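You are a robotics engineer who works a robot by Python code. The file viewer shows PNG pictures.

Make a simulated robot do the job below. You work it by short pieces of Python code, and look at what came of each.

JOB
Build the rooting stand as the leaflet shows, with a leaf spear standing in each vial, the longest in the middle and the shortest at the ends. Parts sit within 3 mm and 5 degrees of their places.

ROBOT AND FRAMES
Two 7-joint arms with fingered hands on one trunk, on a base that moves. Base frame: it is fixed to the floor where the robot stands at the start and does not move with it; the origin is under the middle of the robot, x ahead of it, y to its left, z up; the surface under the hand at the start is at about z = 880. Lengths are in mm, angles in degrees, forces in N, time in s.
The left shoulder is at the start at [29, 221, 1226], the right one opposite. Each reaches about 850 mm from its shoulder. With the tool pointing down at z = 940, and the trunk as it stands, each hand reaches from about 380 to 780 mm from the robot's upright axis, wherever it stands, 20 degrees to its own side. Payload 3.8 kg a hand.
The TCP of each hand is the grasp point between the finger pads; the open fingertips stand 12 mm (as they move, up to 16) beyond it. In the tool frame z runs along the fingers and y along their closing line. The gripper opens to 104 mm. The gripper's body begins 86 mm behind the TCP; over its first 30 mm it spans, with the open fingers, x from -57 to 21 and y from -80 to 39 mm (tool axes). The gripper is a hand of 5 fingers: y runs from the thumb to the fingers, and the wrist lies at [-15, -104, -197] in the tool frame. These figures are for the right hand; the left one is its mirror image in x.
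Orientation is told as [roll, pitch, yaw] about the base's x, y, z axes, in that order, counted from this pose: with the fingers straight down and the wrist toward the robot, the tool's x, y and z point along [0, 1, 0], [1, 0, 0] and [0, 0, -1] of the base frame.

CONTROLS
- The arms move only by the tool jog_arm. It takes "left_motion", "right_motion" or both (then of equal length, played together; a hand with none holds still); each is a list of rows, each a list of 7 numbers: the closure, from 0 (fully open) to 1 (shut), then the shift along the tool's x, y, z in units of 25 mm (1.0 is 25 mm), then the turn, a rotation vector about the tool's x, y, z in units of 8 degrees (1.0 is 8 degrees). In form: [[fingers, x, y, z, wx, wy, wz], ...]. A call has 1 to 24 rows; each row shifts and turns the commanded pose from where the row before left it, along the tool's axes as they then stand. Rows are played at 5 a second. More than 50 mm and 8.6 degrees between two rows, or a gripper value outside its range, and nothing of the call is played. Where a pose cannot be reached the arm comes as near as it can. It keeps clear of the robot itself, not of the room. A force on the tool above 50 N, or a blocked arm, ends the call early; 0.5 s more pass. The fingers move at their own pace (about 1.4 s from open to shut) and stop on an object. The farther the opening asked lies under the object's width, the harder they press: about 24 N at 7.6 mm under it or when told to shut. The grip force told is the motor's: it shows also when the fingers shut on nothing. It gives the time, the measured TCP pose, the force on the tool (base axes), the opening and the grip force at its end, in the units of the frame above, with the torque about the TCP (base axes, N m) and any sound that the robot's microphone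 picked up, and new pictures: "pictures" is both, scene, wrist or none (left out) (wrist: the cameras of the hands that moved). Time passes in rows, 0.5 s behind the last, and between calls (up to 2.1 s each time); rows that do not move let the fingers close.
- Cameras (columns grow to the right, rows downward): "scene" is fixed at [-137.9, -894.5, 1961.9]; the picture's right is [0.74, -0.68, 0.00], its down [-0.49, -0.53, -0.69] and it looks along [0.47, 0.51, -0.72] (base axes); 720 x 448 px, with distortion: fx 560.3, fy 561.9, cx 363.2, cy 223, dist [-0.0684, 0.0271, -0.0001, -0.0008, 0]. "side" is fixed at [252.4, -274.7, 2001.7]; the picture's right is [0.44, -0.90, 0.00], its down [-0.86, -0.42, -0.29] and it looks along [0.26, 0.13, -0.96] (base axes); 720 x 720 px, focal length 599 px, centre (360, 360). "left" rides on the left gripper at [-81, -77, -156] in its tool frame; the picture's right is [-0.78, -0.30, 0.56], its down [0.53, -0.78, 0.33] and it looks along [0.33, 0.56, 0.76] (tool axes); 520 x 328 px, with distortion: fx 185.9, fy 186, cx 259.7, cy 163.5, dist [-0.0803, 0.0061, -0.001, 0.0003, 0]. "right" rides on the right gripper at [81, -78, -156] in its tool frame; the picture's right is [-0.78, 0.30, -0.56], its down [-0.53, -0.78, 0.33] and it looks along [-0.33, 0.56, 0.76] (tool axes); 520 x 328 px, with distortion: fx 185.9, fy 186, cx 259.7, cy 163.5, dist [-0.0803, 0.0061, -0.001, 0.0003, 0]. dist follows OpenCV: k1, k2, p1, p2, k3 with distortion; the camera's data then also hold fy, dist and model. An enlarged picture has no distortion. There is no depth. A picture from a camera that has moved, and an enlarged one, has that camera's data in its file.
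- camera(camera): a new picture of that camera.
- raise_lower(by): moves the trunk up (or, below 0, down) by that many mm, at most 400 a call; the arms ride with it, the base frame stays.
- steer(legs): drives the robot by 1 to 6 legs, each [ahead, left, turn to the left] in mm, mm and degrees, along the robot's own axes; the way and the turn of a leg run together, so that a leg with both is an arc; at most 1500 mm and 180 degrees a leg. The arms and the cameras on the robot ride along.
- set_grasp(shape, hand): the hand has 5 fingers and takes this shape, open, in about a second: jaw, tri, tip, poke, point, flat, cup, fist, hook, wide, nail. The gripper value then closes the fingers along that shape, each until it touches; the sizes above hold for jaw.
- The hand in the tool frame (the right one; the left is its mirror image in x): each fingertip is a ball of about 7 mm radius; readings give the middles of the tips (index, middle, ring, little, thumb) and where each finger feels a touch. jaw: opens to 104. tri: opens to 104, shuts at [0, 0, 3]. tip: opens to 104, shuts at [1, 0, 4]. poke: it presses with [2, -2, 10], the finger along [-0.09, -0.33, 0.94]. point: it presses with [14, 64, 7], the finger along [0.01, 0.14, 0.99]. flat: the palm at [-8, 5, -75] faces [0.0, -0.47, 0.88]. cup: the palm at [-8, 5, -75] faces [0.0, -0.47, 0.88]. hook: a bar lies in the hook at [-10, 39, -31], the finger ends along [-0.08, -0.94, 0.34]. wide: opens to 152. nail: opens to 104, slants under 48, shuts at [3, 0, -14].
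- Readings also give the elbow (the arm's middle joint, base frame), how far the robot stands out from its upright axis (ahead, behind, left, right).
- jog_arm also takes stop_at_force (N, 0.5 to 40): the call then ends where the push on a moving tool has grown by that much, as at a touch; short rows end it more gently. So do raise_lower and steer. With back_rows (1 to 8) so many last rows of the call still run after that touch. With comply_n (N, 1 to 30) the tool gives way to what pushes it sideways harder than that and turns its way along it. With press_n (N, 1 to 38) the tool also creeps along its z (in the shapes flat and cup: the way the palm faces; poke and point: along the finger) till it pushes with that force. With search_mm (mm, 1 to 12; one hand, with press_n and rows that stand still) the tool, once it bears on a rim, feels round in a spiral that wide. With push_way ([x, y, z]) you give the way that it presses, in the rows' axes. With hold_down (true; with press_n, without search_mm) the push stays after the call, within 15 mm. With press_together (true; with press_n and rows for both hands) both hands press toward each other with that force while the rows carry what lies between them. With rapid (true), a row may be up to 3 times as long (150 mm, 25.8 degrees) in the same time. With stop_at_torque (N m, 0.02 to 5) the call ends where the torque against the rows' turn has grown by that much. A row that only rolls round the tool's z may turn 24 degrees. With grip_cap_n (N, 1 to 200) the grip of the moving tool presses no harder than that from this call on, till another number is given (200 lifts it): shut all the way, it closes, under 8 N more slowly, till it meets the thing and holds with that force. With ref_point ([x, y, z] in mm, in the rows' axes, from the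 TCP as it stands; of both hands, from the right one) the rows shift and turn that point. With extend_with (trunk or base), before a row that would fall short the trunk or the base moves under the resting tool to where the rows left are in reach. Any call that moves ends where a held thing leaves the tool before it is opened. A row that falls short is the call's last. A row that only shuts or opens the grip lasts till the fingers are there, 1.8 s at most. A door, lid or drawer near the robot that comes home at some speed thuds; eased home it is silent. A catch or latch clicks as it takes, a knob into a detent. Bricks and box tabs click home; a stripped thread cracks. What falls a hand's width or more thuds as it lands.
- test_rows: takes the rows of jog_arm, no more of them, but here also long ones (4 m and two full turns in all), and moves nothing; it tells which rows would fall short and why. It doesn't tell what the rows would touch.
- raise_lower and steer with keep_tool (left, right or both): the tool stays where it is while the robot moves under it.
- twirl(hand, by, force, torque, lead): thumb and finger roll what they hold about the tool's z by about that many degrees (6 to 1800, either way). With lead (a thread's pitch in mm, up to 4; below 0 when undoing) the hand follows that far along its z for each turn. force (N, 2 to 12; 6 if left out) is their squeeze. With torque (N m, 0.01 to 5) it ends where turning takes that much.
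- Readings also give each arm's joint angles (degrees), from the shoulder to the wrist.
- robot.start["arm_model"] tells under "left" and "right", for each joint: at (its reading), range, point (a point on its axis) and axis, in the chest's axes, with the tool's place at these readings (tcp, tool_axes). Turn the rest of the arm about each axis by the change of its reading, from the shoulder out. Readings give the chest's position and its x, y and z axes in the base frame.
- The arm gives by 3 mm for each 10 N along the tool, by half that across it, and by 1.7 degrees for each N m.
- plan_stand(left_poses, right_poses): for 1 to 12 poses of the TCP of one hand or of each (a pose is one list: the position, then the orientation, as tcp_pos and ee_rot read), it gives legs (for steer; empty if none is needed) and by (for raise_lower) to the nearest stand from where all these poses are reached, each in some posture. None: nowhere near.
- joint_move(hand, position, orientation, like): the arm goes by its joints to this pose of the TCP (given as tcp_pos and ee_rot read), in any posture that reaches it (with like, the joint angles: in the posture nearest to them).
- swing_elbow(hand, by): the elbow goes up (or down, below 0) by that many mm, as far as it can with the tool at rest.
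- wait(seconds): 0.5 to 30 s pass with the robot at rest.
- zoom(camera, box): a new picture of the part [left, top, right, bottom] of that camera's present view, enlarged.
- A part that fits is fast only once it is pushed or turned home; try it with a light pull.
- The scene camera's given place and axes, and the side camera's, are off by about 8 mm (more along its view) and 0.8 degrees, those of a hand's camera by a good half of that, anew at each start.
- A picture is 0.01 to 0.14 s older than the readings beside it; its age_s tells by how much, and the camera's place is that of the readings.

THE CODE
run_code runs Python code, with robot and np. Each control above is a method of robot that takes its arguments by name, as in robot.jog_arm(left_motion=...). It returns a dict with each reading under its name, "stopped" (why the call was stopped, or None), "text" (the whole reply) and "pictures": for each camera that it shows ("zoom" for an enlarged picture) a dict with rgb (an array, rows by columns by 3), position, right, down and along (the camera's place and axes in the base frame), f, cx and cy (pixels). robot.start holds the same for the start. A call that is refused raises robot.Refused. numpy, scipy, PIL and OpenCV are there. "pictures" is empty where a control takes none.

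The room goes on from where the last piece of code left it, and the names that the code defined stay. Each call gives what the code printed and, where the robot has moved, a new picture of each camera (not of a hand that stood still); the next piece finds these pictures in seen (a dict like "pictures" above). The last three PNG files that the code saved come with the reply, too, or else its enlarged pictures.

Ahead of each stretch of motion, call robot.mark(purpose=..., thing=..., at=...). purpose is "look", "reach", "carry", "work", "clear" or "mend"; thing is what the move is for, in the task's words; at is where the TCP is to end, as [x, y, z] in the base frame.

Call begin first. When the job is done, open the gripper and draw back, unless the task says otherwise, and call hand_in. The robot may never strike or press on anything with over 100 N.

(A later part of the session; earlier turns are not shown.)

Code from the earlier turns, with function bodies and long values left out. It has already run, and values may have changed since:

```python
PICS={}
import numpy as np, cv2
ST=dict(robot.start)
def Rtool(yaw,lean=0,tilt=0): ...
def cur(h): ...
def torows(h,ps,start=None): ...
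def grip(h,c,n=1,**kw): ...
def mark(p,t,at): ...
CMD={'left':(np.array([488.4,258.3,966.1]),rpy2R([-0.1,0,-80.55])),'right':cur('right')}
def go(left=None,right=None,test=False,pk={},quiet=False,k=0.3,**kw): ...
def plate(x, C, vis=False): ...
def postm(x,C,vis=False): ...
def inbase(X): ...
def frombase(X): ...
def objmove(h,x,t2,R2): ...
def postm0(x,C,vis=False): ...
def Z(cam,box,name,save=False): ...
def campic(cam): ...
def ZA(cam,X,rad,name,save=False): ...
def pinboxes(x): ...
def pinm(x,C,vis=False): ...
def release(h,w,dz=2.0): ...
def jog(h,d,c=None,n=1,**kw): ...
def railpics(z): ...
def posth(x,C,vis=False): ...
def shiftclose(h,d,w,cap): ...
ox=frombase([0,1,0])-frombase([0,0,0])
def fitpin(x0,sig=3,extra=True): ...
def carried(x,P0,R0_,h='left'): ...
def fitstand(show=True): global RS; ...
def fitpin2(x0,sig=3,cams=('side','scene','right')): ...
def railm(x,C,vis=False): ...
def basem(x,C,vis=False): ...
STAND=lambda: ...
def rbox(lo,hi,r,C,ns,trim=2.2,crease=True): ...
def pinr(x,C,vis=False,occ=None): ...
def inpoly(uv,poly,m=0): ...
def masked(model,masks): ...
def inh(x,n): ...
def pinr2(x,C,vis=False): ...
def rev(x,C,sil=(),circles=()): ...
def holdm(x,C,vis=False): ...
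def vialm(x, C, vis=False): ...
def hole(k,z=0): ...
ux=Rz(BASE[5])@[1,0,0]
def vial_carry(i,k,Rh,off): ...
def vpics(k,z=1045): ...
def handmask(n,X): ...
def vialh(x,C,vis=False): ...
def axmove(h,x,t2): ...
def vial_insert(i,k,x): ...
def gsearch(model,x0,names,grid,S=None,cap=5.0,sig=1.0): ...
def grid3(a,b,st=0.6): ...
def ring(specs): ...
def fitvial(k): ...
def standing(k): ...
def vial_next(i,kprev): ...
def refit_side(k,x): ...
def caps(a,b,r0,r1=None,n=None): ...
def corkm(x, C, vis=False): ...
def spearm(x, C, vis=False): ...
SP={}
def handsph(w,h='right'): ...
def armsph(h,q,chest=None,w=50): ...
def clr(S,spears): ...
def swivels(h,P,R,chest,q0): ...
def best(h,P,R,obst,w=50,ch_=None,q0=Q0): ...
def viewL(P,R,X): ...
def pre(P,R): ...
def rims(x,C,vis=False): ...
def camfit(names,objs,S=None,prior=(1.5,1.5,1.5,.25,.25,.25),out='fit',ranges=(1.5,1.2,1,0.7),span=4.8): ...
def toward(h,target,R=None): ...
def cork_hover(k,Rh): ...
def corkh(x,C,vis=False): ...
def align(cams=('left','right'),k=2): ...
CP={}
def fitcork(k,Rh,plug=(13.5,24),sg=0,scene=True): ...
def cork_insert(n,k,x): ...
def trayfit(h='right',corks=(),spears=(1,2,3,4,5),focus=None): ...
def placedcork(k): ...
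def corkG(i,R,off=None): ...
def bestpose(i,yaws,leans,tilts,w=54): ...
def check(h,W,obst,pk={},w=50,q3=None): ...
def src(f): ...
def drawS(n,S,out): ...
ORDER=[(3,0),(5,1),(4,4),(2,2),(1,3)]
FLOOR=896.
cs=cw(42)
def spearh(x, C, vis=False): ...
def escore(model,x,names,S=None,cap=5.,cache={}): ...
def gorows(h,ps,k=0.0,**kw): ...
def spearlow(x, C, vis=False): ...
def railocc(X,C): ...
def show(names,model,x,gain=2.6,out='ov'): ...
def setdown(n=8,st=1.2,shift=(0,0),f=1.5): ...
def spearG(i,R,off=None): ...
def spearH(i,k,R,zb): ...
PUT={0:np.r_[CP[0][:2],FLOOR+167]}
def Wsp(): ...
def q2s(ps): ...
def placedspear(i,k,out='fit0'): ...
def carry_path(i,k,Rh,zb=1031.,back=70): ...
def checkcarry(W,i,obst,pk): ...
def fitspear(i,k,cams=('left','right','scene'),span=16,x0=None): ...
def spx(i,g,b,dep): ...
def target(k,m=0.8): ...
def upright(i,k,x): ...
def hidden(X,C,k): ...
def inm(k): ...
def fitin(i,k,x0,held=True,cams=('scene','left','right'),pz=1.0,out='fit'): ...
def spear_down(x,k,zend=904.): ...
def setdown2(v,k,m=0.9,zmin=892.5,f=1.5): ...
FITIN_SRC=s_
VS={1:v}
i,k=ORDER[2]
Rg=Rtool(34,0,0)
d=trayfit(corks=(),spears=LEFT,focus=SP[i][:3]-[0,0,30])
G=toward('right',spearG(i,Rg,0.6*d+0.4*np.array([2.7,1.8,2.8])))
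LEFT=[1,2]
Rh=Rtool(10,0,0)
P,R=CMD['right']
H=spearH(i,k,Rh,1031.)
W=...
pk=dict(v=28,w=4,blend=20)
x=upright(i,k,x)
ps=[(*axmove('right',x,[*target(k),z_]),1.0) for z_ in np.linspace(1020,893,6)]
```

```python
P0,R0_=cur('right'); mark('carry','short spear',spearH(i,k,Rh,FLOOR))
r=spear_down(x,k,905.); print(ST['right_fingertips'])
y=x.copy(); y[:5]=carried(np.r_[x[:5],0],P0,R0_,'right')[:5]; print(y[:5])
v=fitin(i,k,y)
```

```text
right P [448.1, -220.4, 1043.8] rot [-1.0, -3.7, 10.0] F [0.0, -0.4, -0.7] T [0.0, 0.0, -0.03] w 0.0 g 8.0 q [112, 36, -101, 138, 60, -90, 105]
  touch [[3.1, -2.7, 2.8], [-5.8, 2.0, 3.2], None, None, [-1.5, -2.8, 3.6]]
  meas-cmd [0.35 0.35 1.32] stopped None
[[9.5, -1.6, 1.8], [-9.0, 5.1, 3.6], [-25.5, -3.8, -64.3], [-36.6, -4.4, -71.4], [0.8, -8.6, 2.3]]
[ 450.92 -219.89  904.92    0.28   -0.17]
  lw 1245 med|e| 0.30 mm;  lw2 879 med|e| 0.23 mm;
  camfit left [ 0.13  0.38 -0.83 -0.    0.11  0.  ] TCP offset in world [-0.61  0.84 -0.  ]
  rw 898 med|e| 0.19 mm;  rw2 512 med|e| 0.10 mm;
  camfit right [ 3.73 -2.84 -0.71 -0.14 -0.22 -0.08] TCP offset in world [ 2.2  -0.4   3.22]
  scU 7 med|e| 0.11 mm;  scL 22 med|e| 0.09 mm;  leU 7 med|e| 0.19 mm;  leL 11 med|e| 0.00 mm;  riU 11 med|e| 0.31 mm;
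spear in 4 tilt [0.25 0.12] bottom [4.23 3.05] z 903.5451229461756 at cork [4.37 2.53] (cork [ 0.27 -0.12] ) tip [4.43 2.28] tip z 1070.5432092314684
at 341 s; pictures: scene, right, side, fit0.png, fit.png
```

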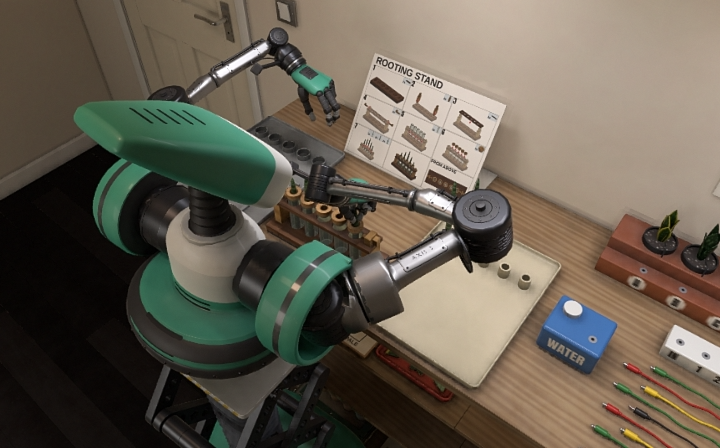

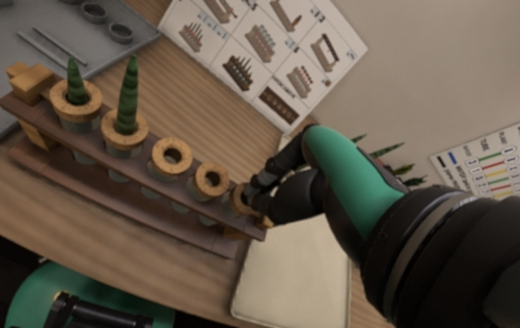

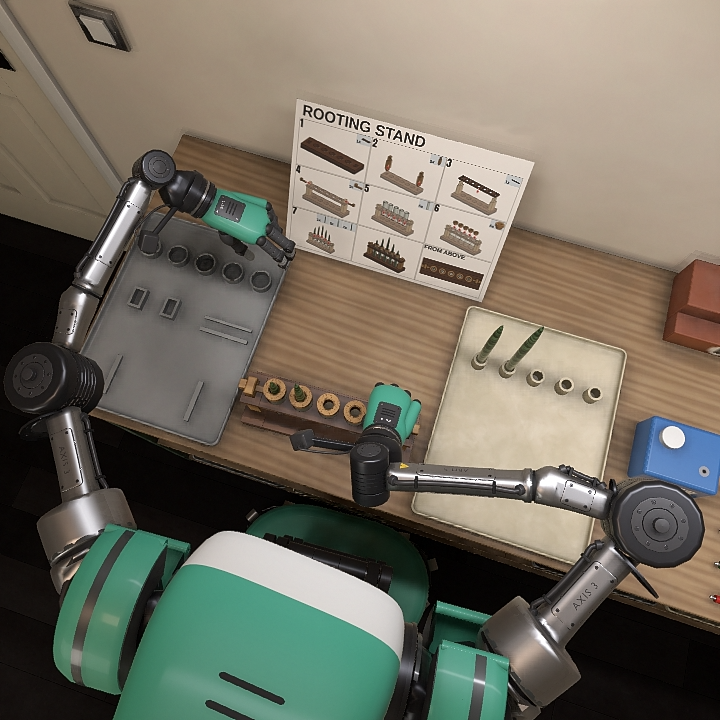

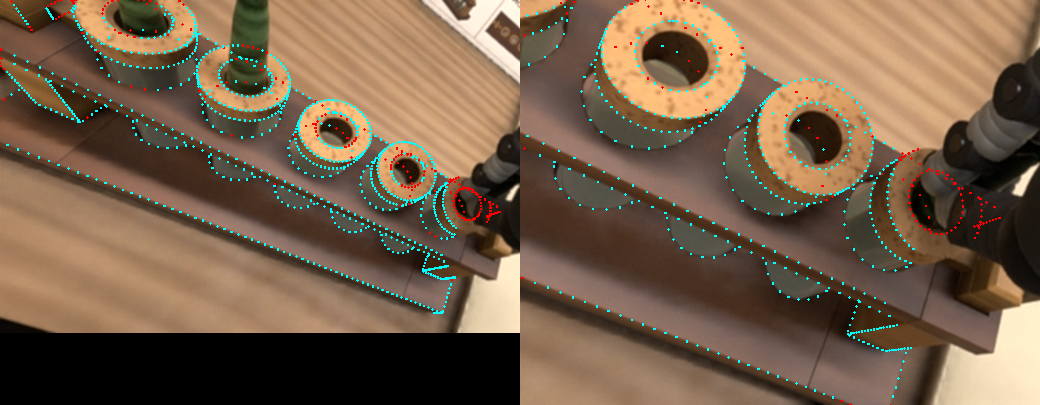

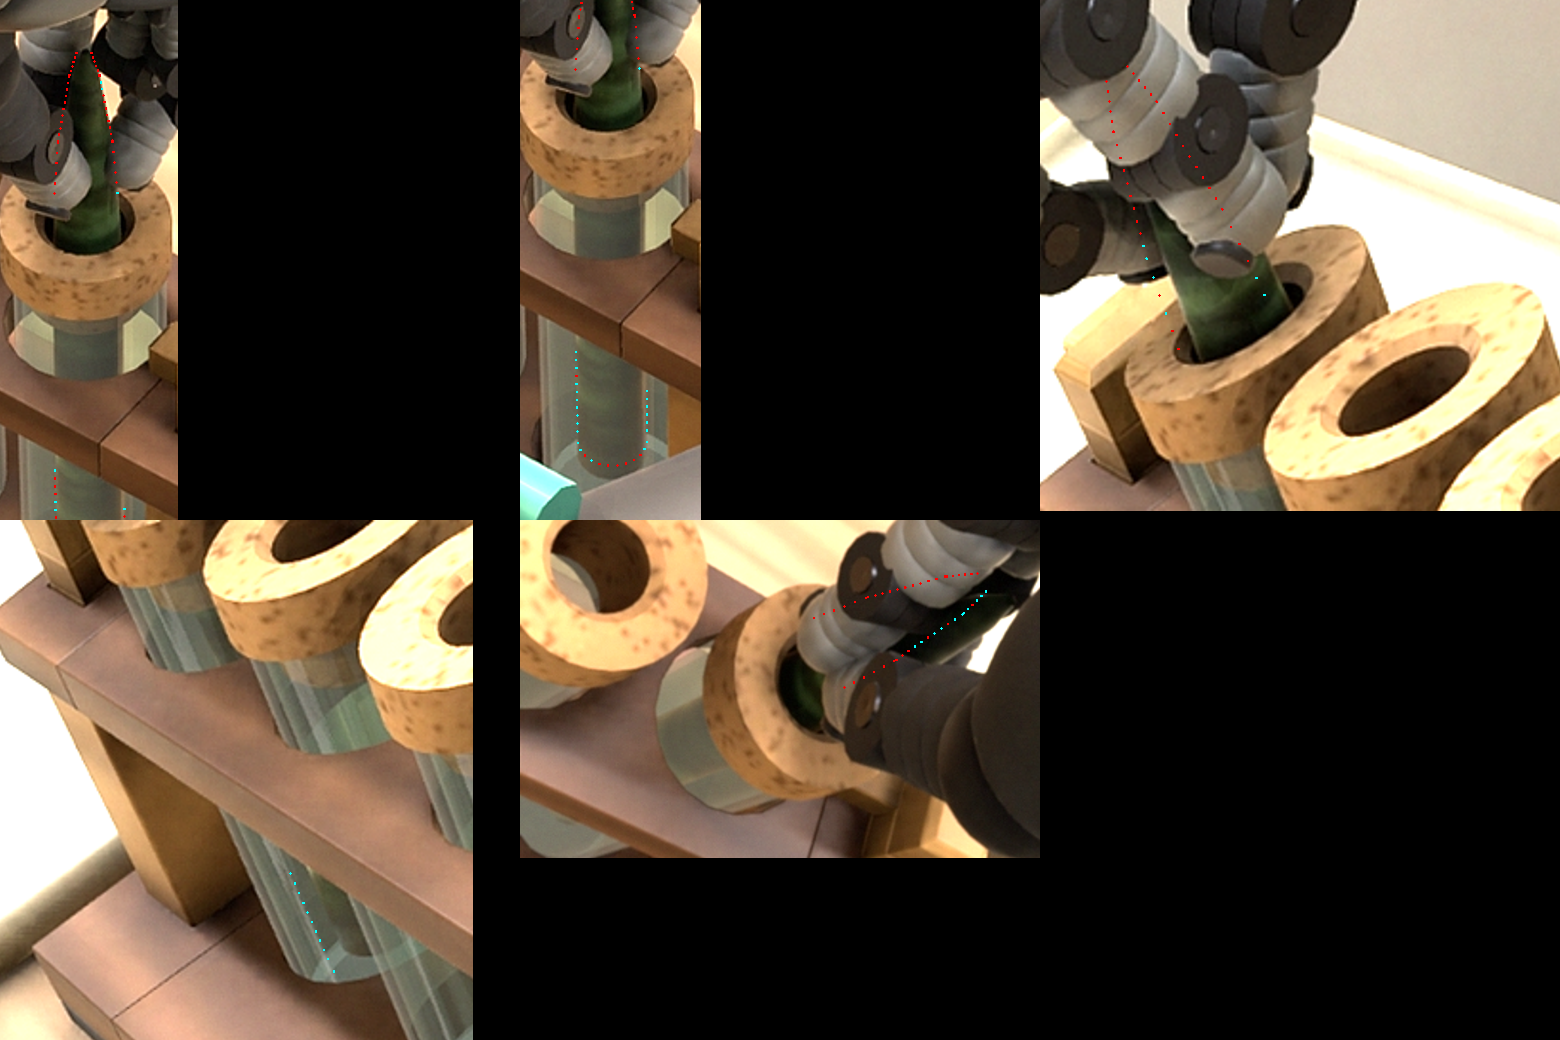

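```python
exec(FITIN_SRC.replace("out='fit'):","out='fit',span=1.2):").replace("grid3(3.0,","grid3(span,"))
y[:3]=[450.3,-220.2,905.6]; y[3:5]=[0.3,0]
v=fitin(i,k,y,span=0.6)
```

```text
lw 1244 med|e| 0.29 mm;  lw2 870 med|e| 0.23 mm;
  camfit left [ 0.04  0.42 -0.84  0.    0.12  0.  ] TCP offset in world [-0.56  0.86  0.03]
  rw 899 med|e| 0.18 mm;  rw2 501 med|e| 0.09 mm;
  camfit right [ 3.69 -2.8  -0.78 -0.13 -0.21 -0.07] TCP offset in world [ 2.16 -0.38  3.27]
  scU 19 med|e| 0.10 mm;  scL 32 med|e| 0.17 mm;  leU 6 med|e| 0.28 mm;  leL 9 med|e| 0.34 mm;  riU 7 med|e| 0.10 mm;
spear in 4 tilt [0.13 0.44] bottom [-0.05 -0.01] z 905.309898660968 at cork [ 0.74 -0.43] (cork [ 0.27 -0.12] ) tip [ 1.13 -0.64] tip z 1072.3045222608682
at 341 s; pictures: fit0.png, fit.png
```

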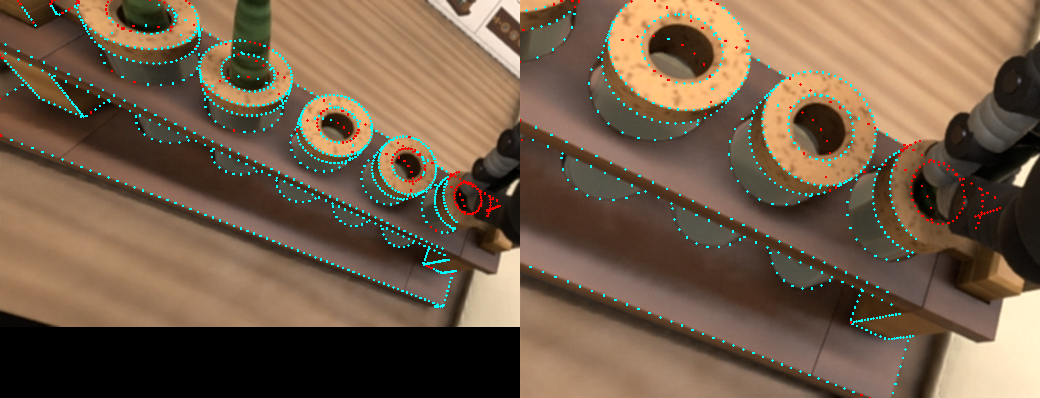

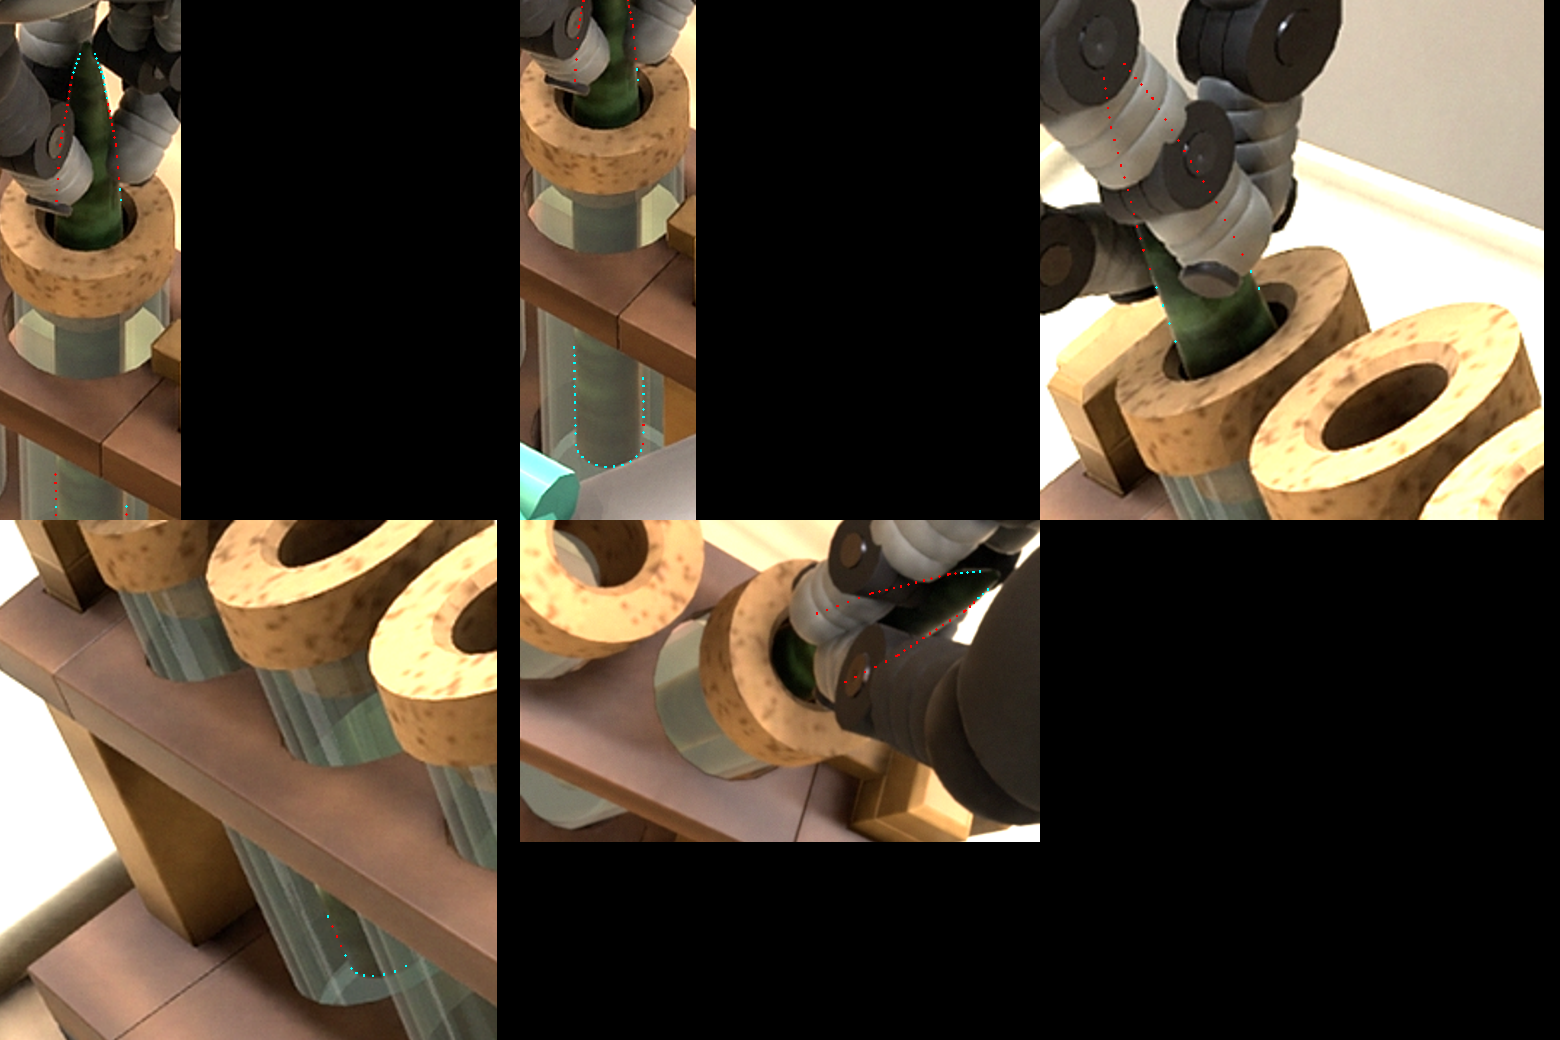

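```python
P0,R0_=cur('right')
r=setdown(10,1.15)
y=v.copy(); y[:5]=carried(np.r_[v[:5],0],P0,R0_,'right')[:5]; print(y[:5]); y[2]=897.4; y[:2]=v[:2]
VS[4]=fitin(i,k,y,span=0.6); PUT[4]=np.r_[VS[4][:2],1065.]
i2,k2=ORDER[3]
Rg=Rtool(22,0,-3); G=spearG(i2,Rg,np.array([2.3,1.8,3.0])); P,R=CMD['right']
W=[(P+[0,0,56],R,cs),([545,-330,1160],Rtool(16,0,-3),cs),(G+[-55,-6,100],Rg,cs),(G+[0,0,82],Rg,cs),(G+[0,0,24],Rg,cs)]
pk=dict(v=30,w=6,blend=20)
ps=check('right',W,[SP[1][:3]],pk,44); check('right',W,[SP[2][:3]]+list(PUT.values()),pk,44); print(q2s(ps))
```

```text
STOPPED: stopped in row 9 (right hand): the force on the tool changed by as much as was asked; the commanded pose now lies on the row's line, as far along as the tool got
right P [447.8, -220.7, 1034.2] rot [-1.0, -3.7, 10.0] F [-0.2, -0.8, 1.3] T [-0.03, -0.01, -0.01] w 0.0 g 8.6 q [111, 36, -102, 138, 58, -90, 106]
  touch [[4.7, -2.8, 3.3], [-4.3, 1.4, 5.0], None, None, [-0.4, -3.1, 3.6]]
  extra {'stopped in row 9 (right hand)': "the force on the tool changed by as much as was asked; the commanded pose now lies on the row's line, as far along as the tool got"}
  meas-cmd [0.05 0.05 3.22] stopped stopped in row 9 (right hand): the force on the tool changed by as much as was asked; the commanded pose now lies on the row's line, as far along as the tool got
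went down 9.599999999999909 [[9.3, 0.1, 2.9], [-8.6, 5.2, 3.9], [-25.5, -3.8, -64.3], [-36.6, -4.4, -71.4], [0.8, -8.6, 2.3]]
[ 449.82 -221.48  895.71    0.13    0.44]
  lw 1208 med|e| 0.29 mm;  lw2 848 med|e| 0.24 mm;
  camfit left [ 0.12  0.29 -0.89  0.    0.1   0.  ] TCP offset in world [-0.64  0.81  0.11]
  rw 869 med|e| 0.20 mm;  rw2 474 med|e| 0.09 mm;
  camfit right [ 3.49 -2.48 -0.4  -0.07 -0.18 -0.  ] TCP offset in world [ 2.29 -0.46  2.84]
  scU 25 med|e| 0.13 mm;  scL 23 med|e| 0.22 mm;  leU 3 med|e| 0.37 mm;  leL 5 med|e| 0.04 mm;  riU 11 med|e| 0.10 mm;  riL 0 med|e| 0.00 mm;
spear in 4 tilt [0.52 0.4 ] bottom [-0.26  1.26] z 899.2703118872423 at cork [0.33 0.06] (cork [ 0.27 -0.12] ) tip [ 0.58 -0.46] tip z 1066.2592932723255
check: 17 rows, joint margin 6, error 0.0, max q2 68, clearance [169, 170, 167, 150, 135, 123, 108, 96, 89, 87, 89, 89, 81, 67, 52, 44, 41]
check: 17 rows, joint margin 6, error 0.0, max q2 68, clearance [14, 17, 25, 40, 63, 89, 109, 96, 83, 64, 51, 41, 33, 23, 17, 14, 14]
[[36], [38], [50, 44], [59, 55], [65, 62], [68, 66], [64, 62], [64, 61], [65, 62]]
at 344 s; pictures: scene, right, side, fit0.png, fit.png
```

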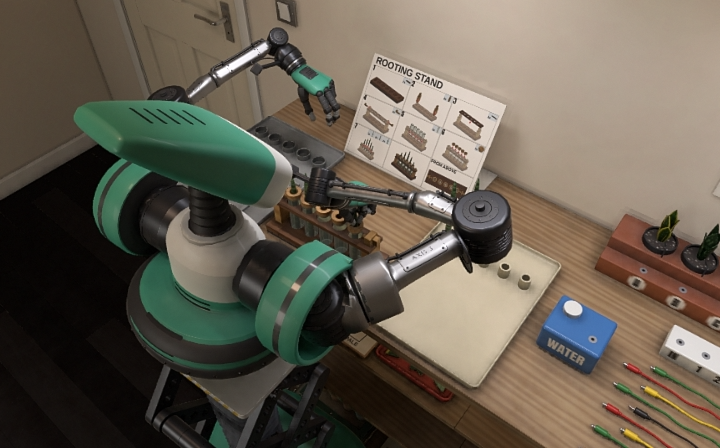

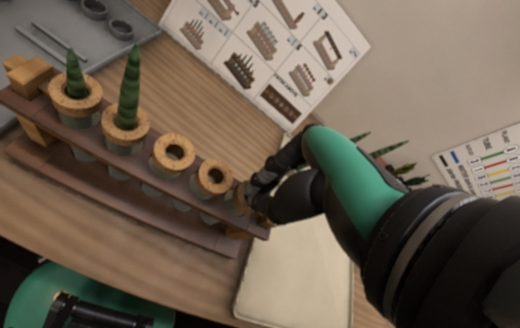

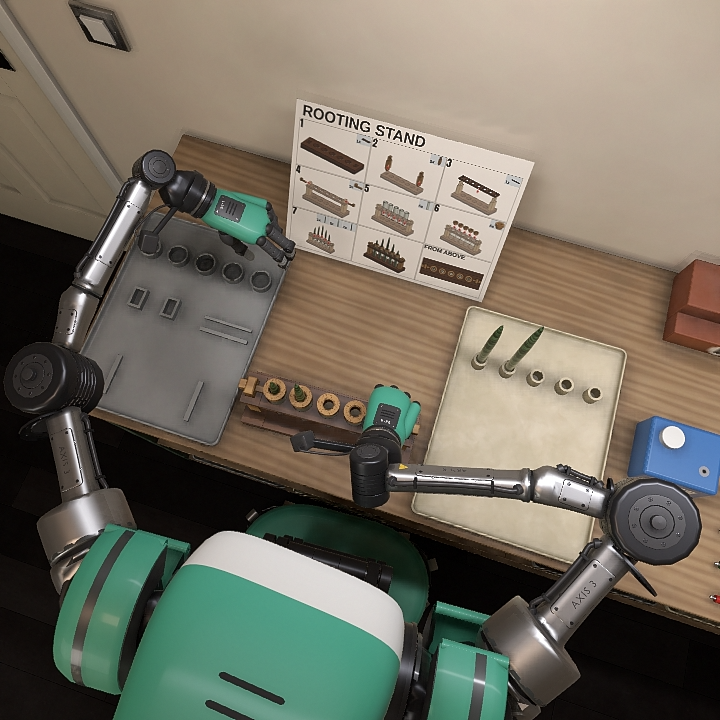

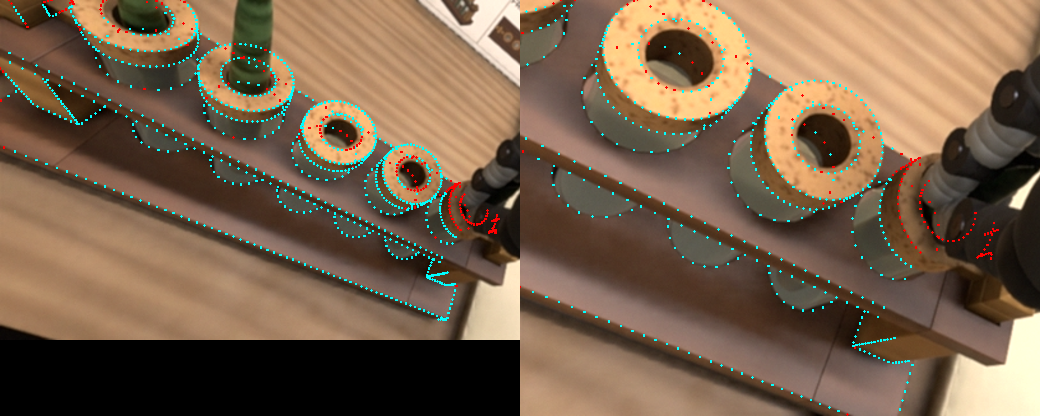

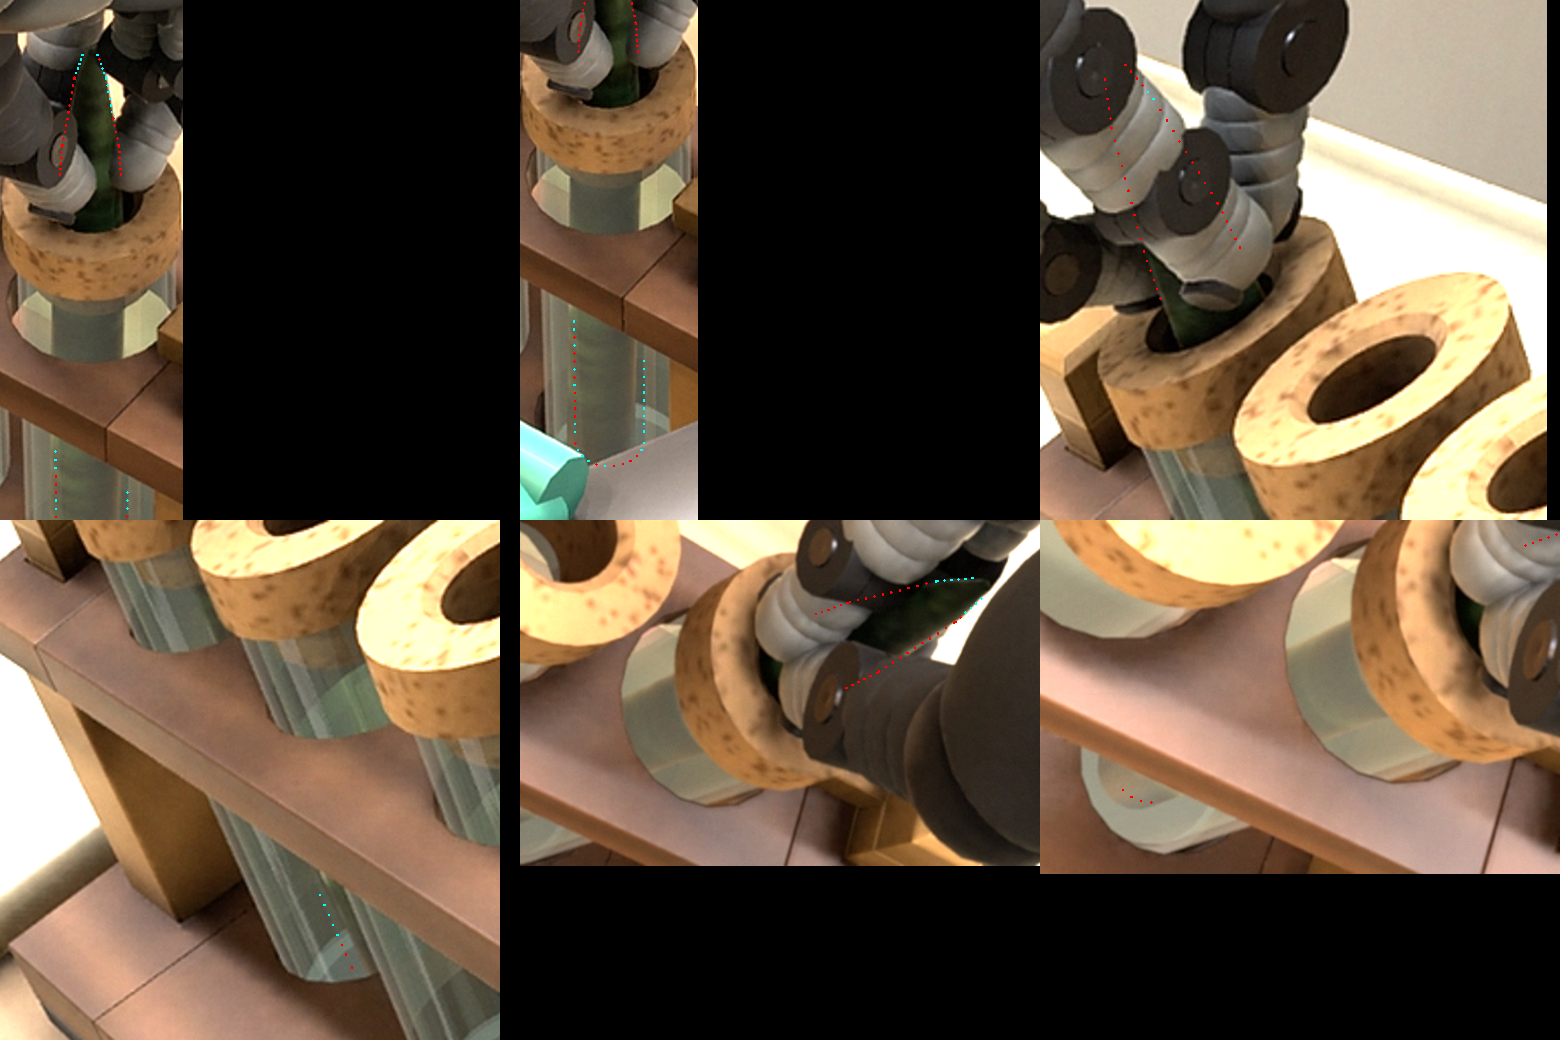

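```python
X=np.r_[CP[k][:2],912]; align(k=k)
ZA('left',X,26,'lb'); ZA('right',X,26,'rb'); ZA('scene',X+[0,0,10],26,'sb')
y=VS[4].copy(); y[:5]=[*hole(k)[:2],897.4,0,0]
def stretch(n):
    a=PICS[n]['rgb'].astype(float); H_,W_=a.shape[:2]; c_=a[H_//4:3*H_//4,W_//2-H_//4:W_//2+H_//4]; lo,hi=np.percentile(c_,1),np.percentile(c_,99); q_=dict(PICS[n]); q_['rgb']=np.clip((a-lo)/(hi-lo)*235+10,0,255); PICS[n+'x']=q_; return n+'x'
show([stretch(n) for n in('lb','rb','sb')],spearlow,y,gain=1.0,out='ovF')
```

```text
lw 1223 med|e| 0.29 mm;  lw2 840 med|e| 0.23 mm;
  camfit left [ 0.09  0.3  -0.84  0.    0.11 -0.  ] TCP offset in world [-0.61  0.79  0.07]
  rw 853 med|e| 0.19 mm;  rw2 468 med|e| 0.09 mm;
  camfit right [ 3.42 -2.5  -0.35 -0.07 -0.16 -0.02] TCP offset in world [ 2.34 -0.44  2.8 ]
at 344 s; pictures: fit0.png, ovF.png
```

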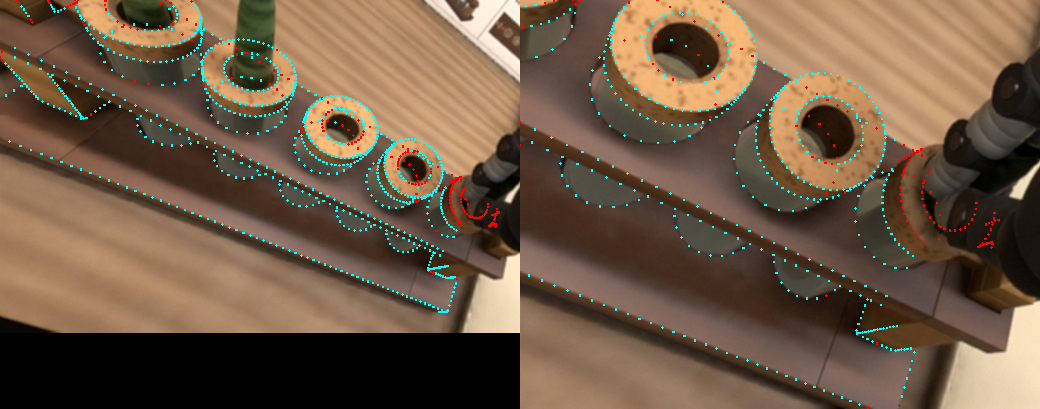

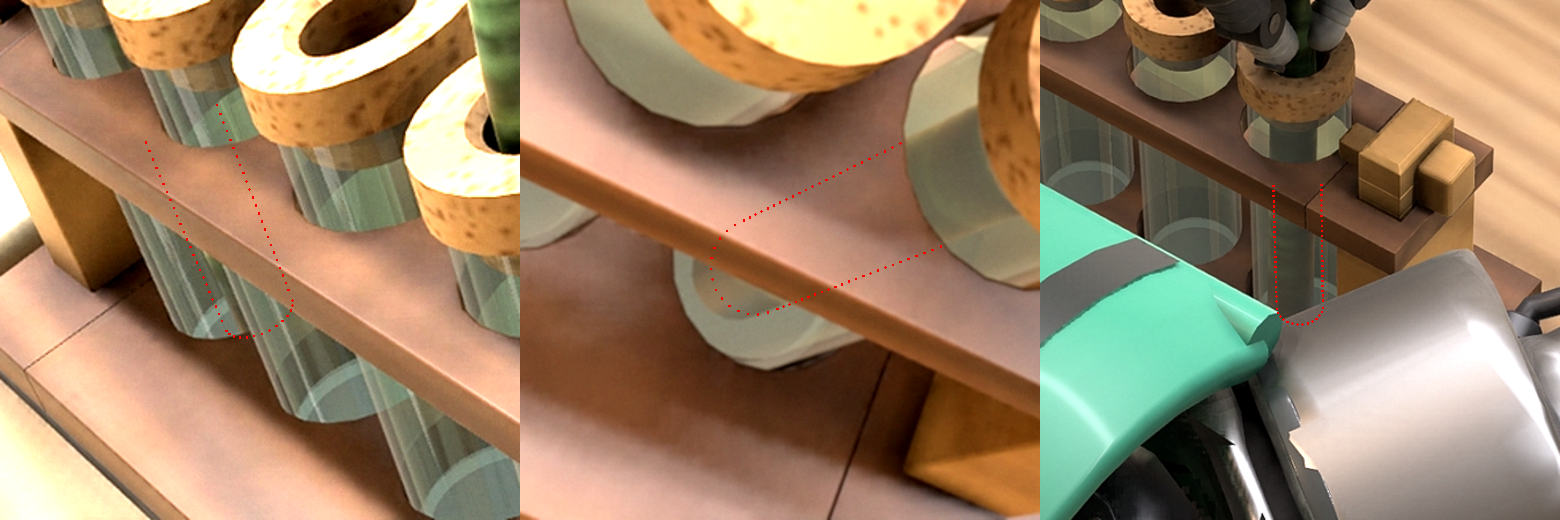

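```python
y=VS[4].copy(); y[:5]=[hole(k)[0]-3,hole(k)[1]+1.2,897.4,0.5,1.4]
v=fitin(i,k,y,span=0.6,pz=0.3)
ZA('left',X,26,'lb'); ZA('right',X,26,'rb'); ZA('scene',X+[0,0,10],26,'sb')
show([stretch(n) for n in('lb','rb','sb')],spearlow,v,gain=1.0,out='ovG')
```

```text
lw 1224 med|e| 0.30 mm;  lw2 850 med|e| 0.23 mm;
  camfit left [-0.06  0.29 -0.81 -0.    0.13  0.01] TCP offset in world [-0.53  0.77  0.12]
  rw 846 med|e| 0.19 mm;  rw2 466 med|e| 0.09 mm;
  camfit right [ 3.48 -2.49 -0.4  -0.07 -0.17 -0.02] TCP offset in world [ 2.31 -0.47  2.85]
  scU 27 med|e| 0.18 mm;  scL 25 med|e| 0.11 mm;  leU 2 med|e| 0.06 mm;  leL 5 med|e| 0.38 mm;  riU 4 med|e| 0.15 mm;  riL 8 med|e| 0.03 mm;
spear in 4 tilt [0.71 1.31] bottom [-1.84  2.54] z 896.880556051266 at cork [0.52 0.54] (cork [ 0.27 -0.12] ) tip [ 1.46 -0.27] tip z 1063.8243668265995
at 344 s; pictures: fit0.png, fit.png, ovG.png
```

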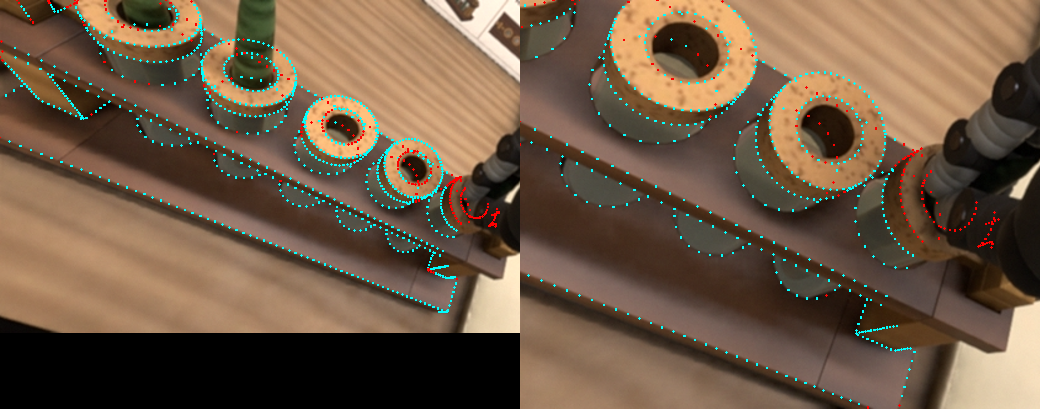

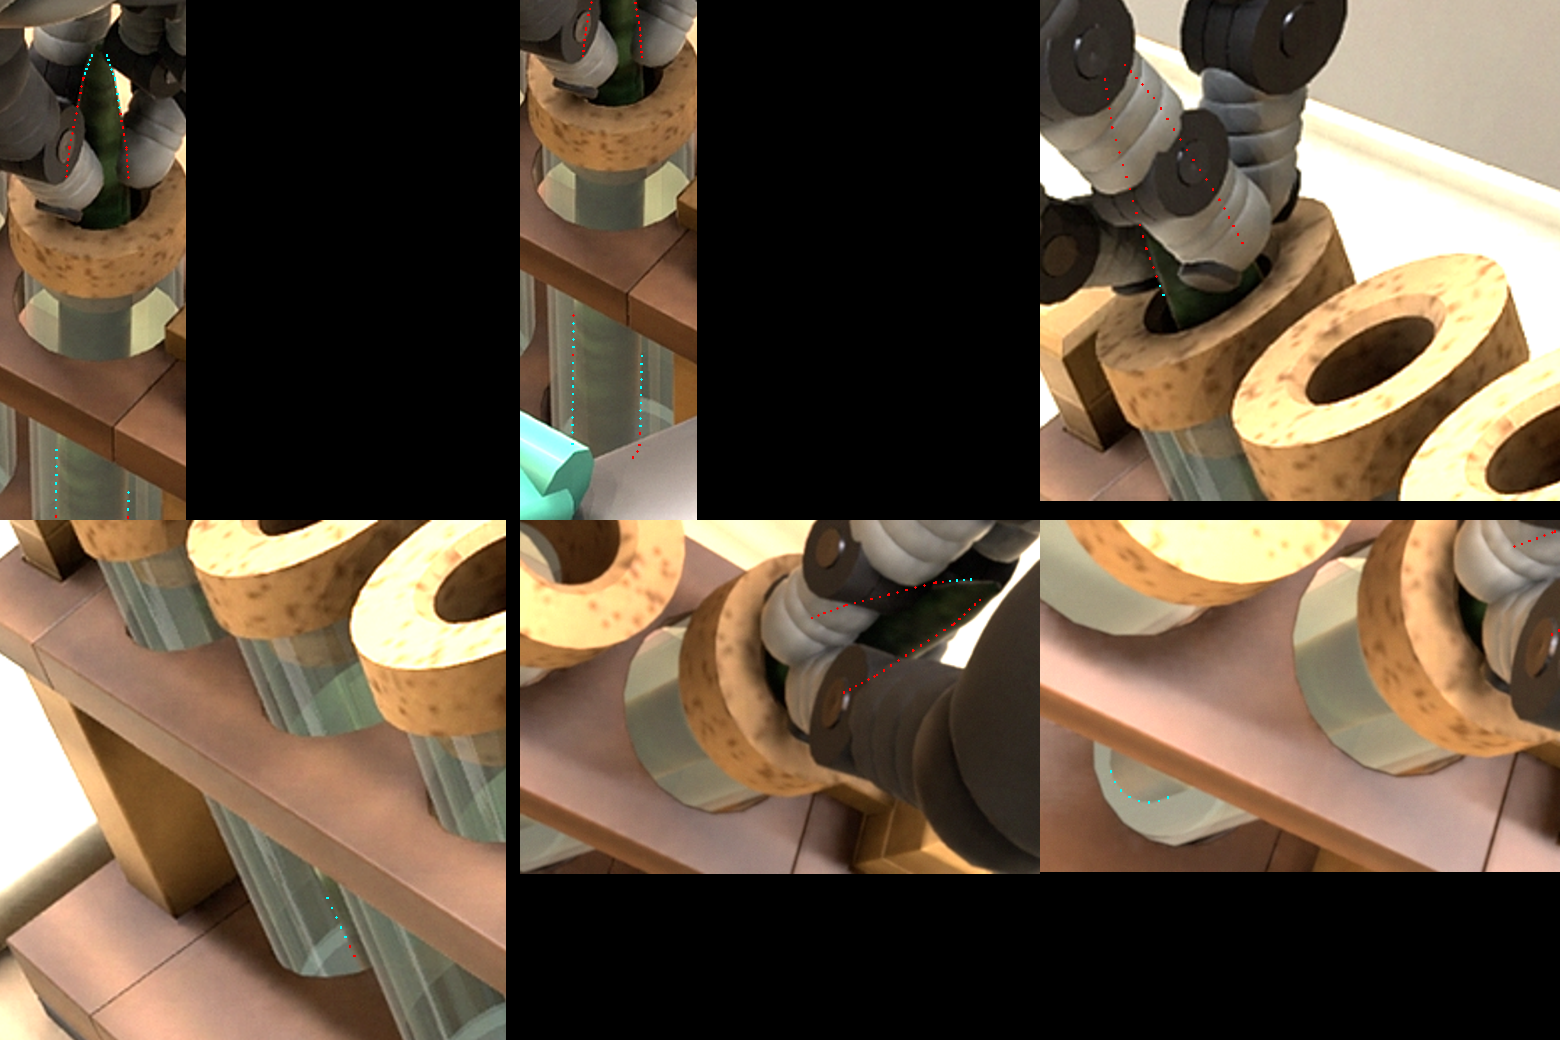

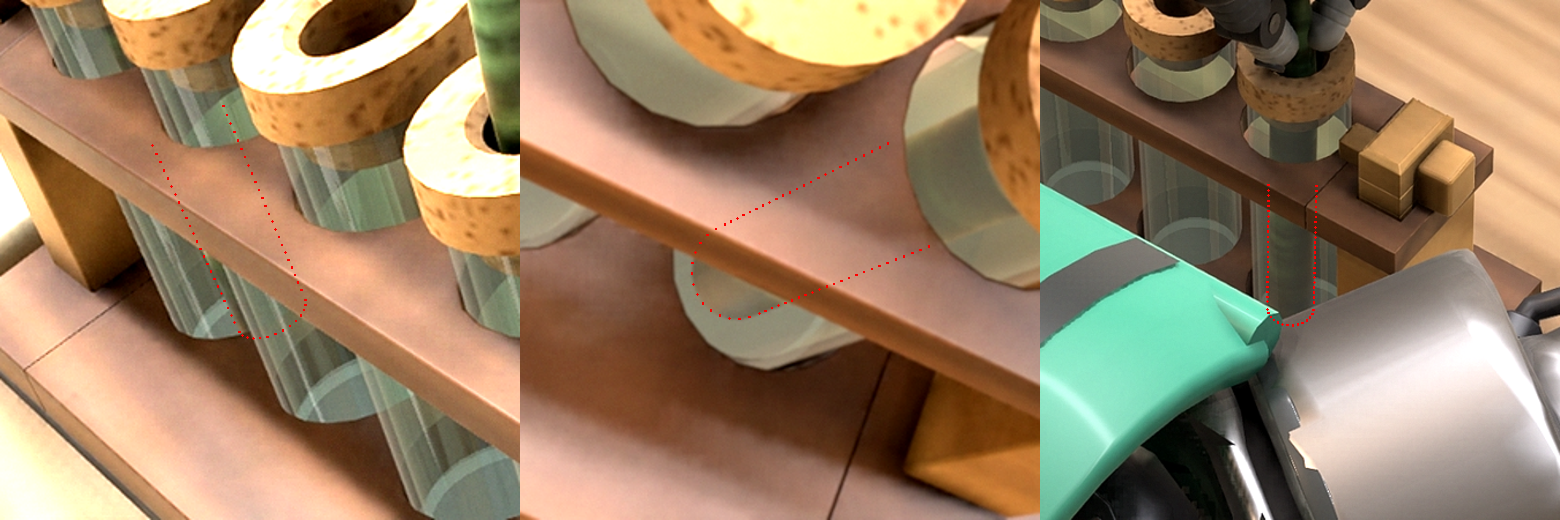

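```python
P,R=CMD['right']; mark('mend','short spear',P); P0,R0_=cur('right')
r=gorows('right',[(P+[0,0,1.8],R,1.0),(P+[0,0,3.6],R,1.0)])
y=v.copy(); y[2]+=cur('right')[0][2]-P0[2]; print(y[:5])
v=fitin(i,k,y,span=1.2,pz=1.0)
ZA('left',X,26,'lb'); ZA('right',X,26,'rb'); ZA('scene',X+[0,0,10],26,'sb')
show([stretch(n) for n in('lb','rb','sb')],spearlow,v,gain=1.0,out='ovH')
```

```text
right P [449.7, -221.5, 1037.0] rot [-1.0, -3.7, 10.0] F [0.3, -0.4, -1.5] T [0.0, 0.01, 0.0] w 0.0 g 7.9 q [111, 36, -102, 138, 59, -90, 105]
  touch [[4.0, -1.7, 3.1], [-5.4, 1.7, 5.1], None, None, [-0.3, -3.1, 2.7]]
  meas-cmd [ 1.9 -0.8 -0.8] stopped None
[ 447.85 -219.05  899.68    0.71    1.31]
  lw 1229 med|e| 0.31 mm;  lw2 864 med|e| 0.23 mm;
  camfit left [ 0.06  0.23 -0.82 -0.01  0.12 -0.  ] TCP offset in world [-0.61  0.76  0.08]
  rw 900 med|e| 0.18 mm;  rw2 489 med|e| 0.09 mm;
  camfit right [ 3.18 -2.68  0.87 -0.12 -0.32 -0.1 ] TCP offset in world [ 2.82 -0.21  1.52]
  scU 26 med|e| 0.07 mm;  scL 33 med|e| 0.12 mm;  leU 8 med|e| 0.47 mm;  leL 8 med|e| 0.31 mm;  riU 12 med|e| 0.09 mm;  riL 4 med|e| 0.21 mm;
spear in 4 tilt [0.54 1.56] bottom [-2.43  1.34] z 902.6062032438227 at cork [ 0.38 -0.34] (cork [ 0.27 -0.12] ) tip [ 1.7  -1.14] tip z 1069.536808428299
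at 344 s; pictures: scene, right, side, fit0.png, fit.png, ovH.png
```

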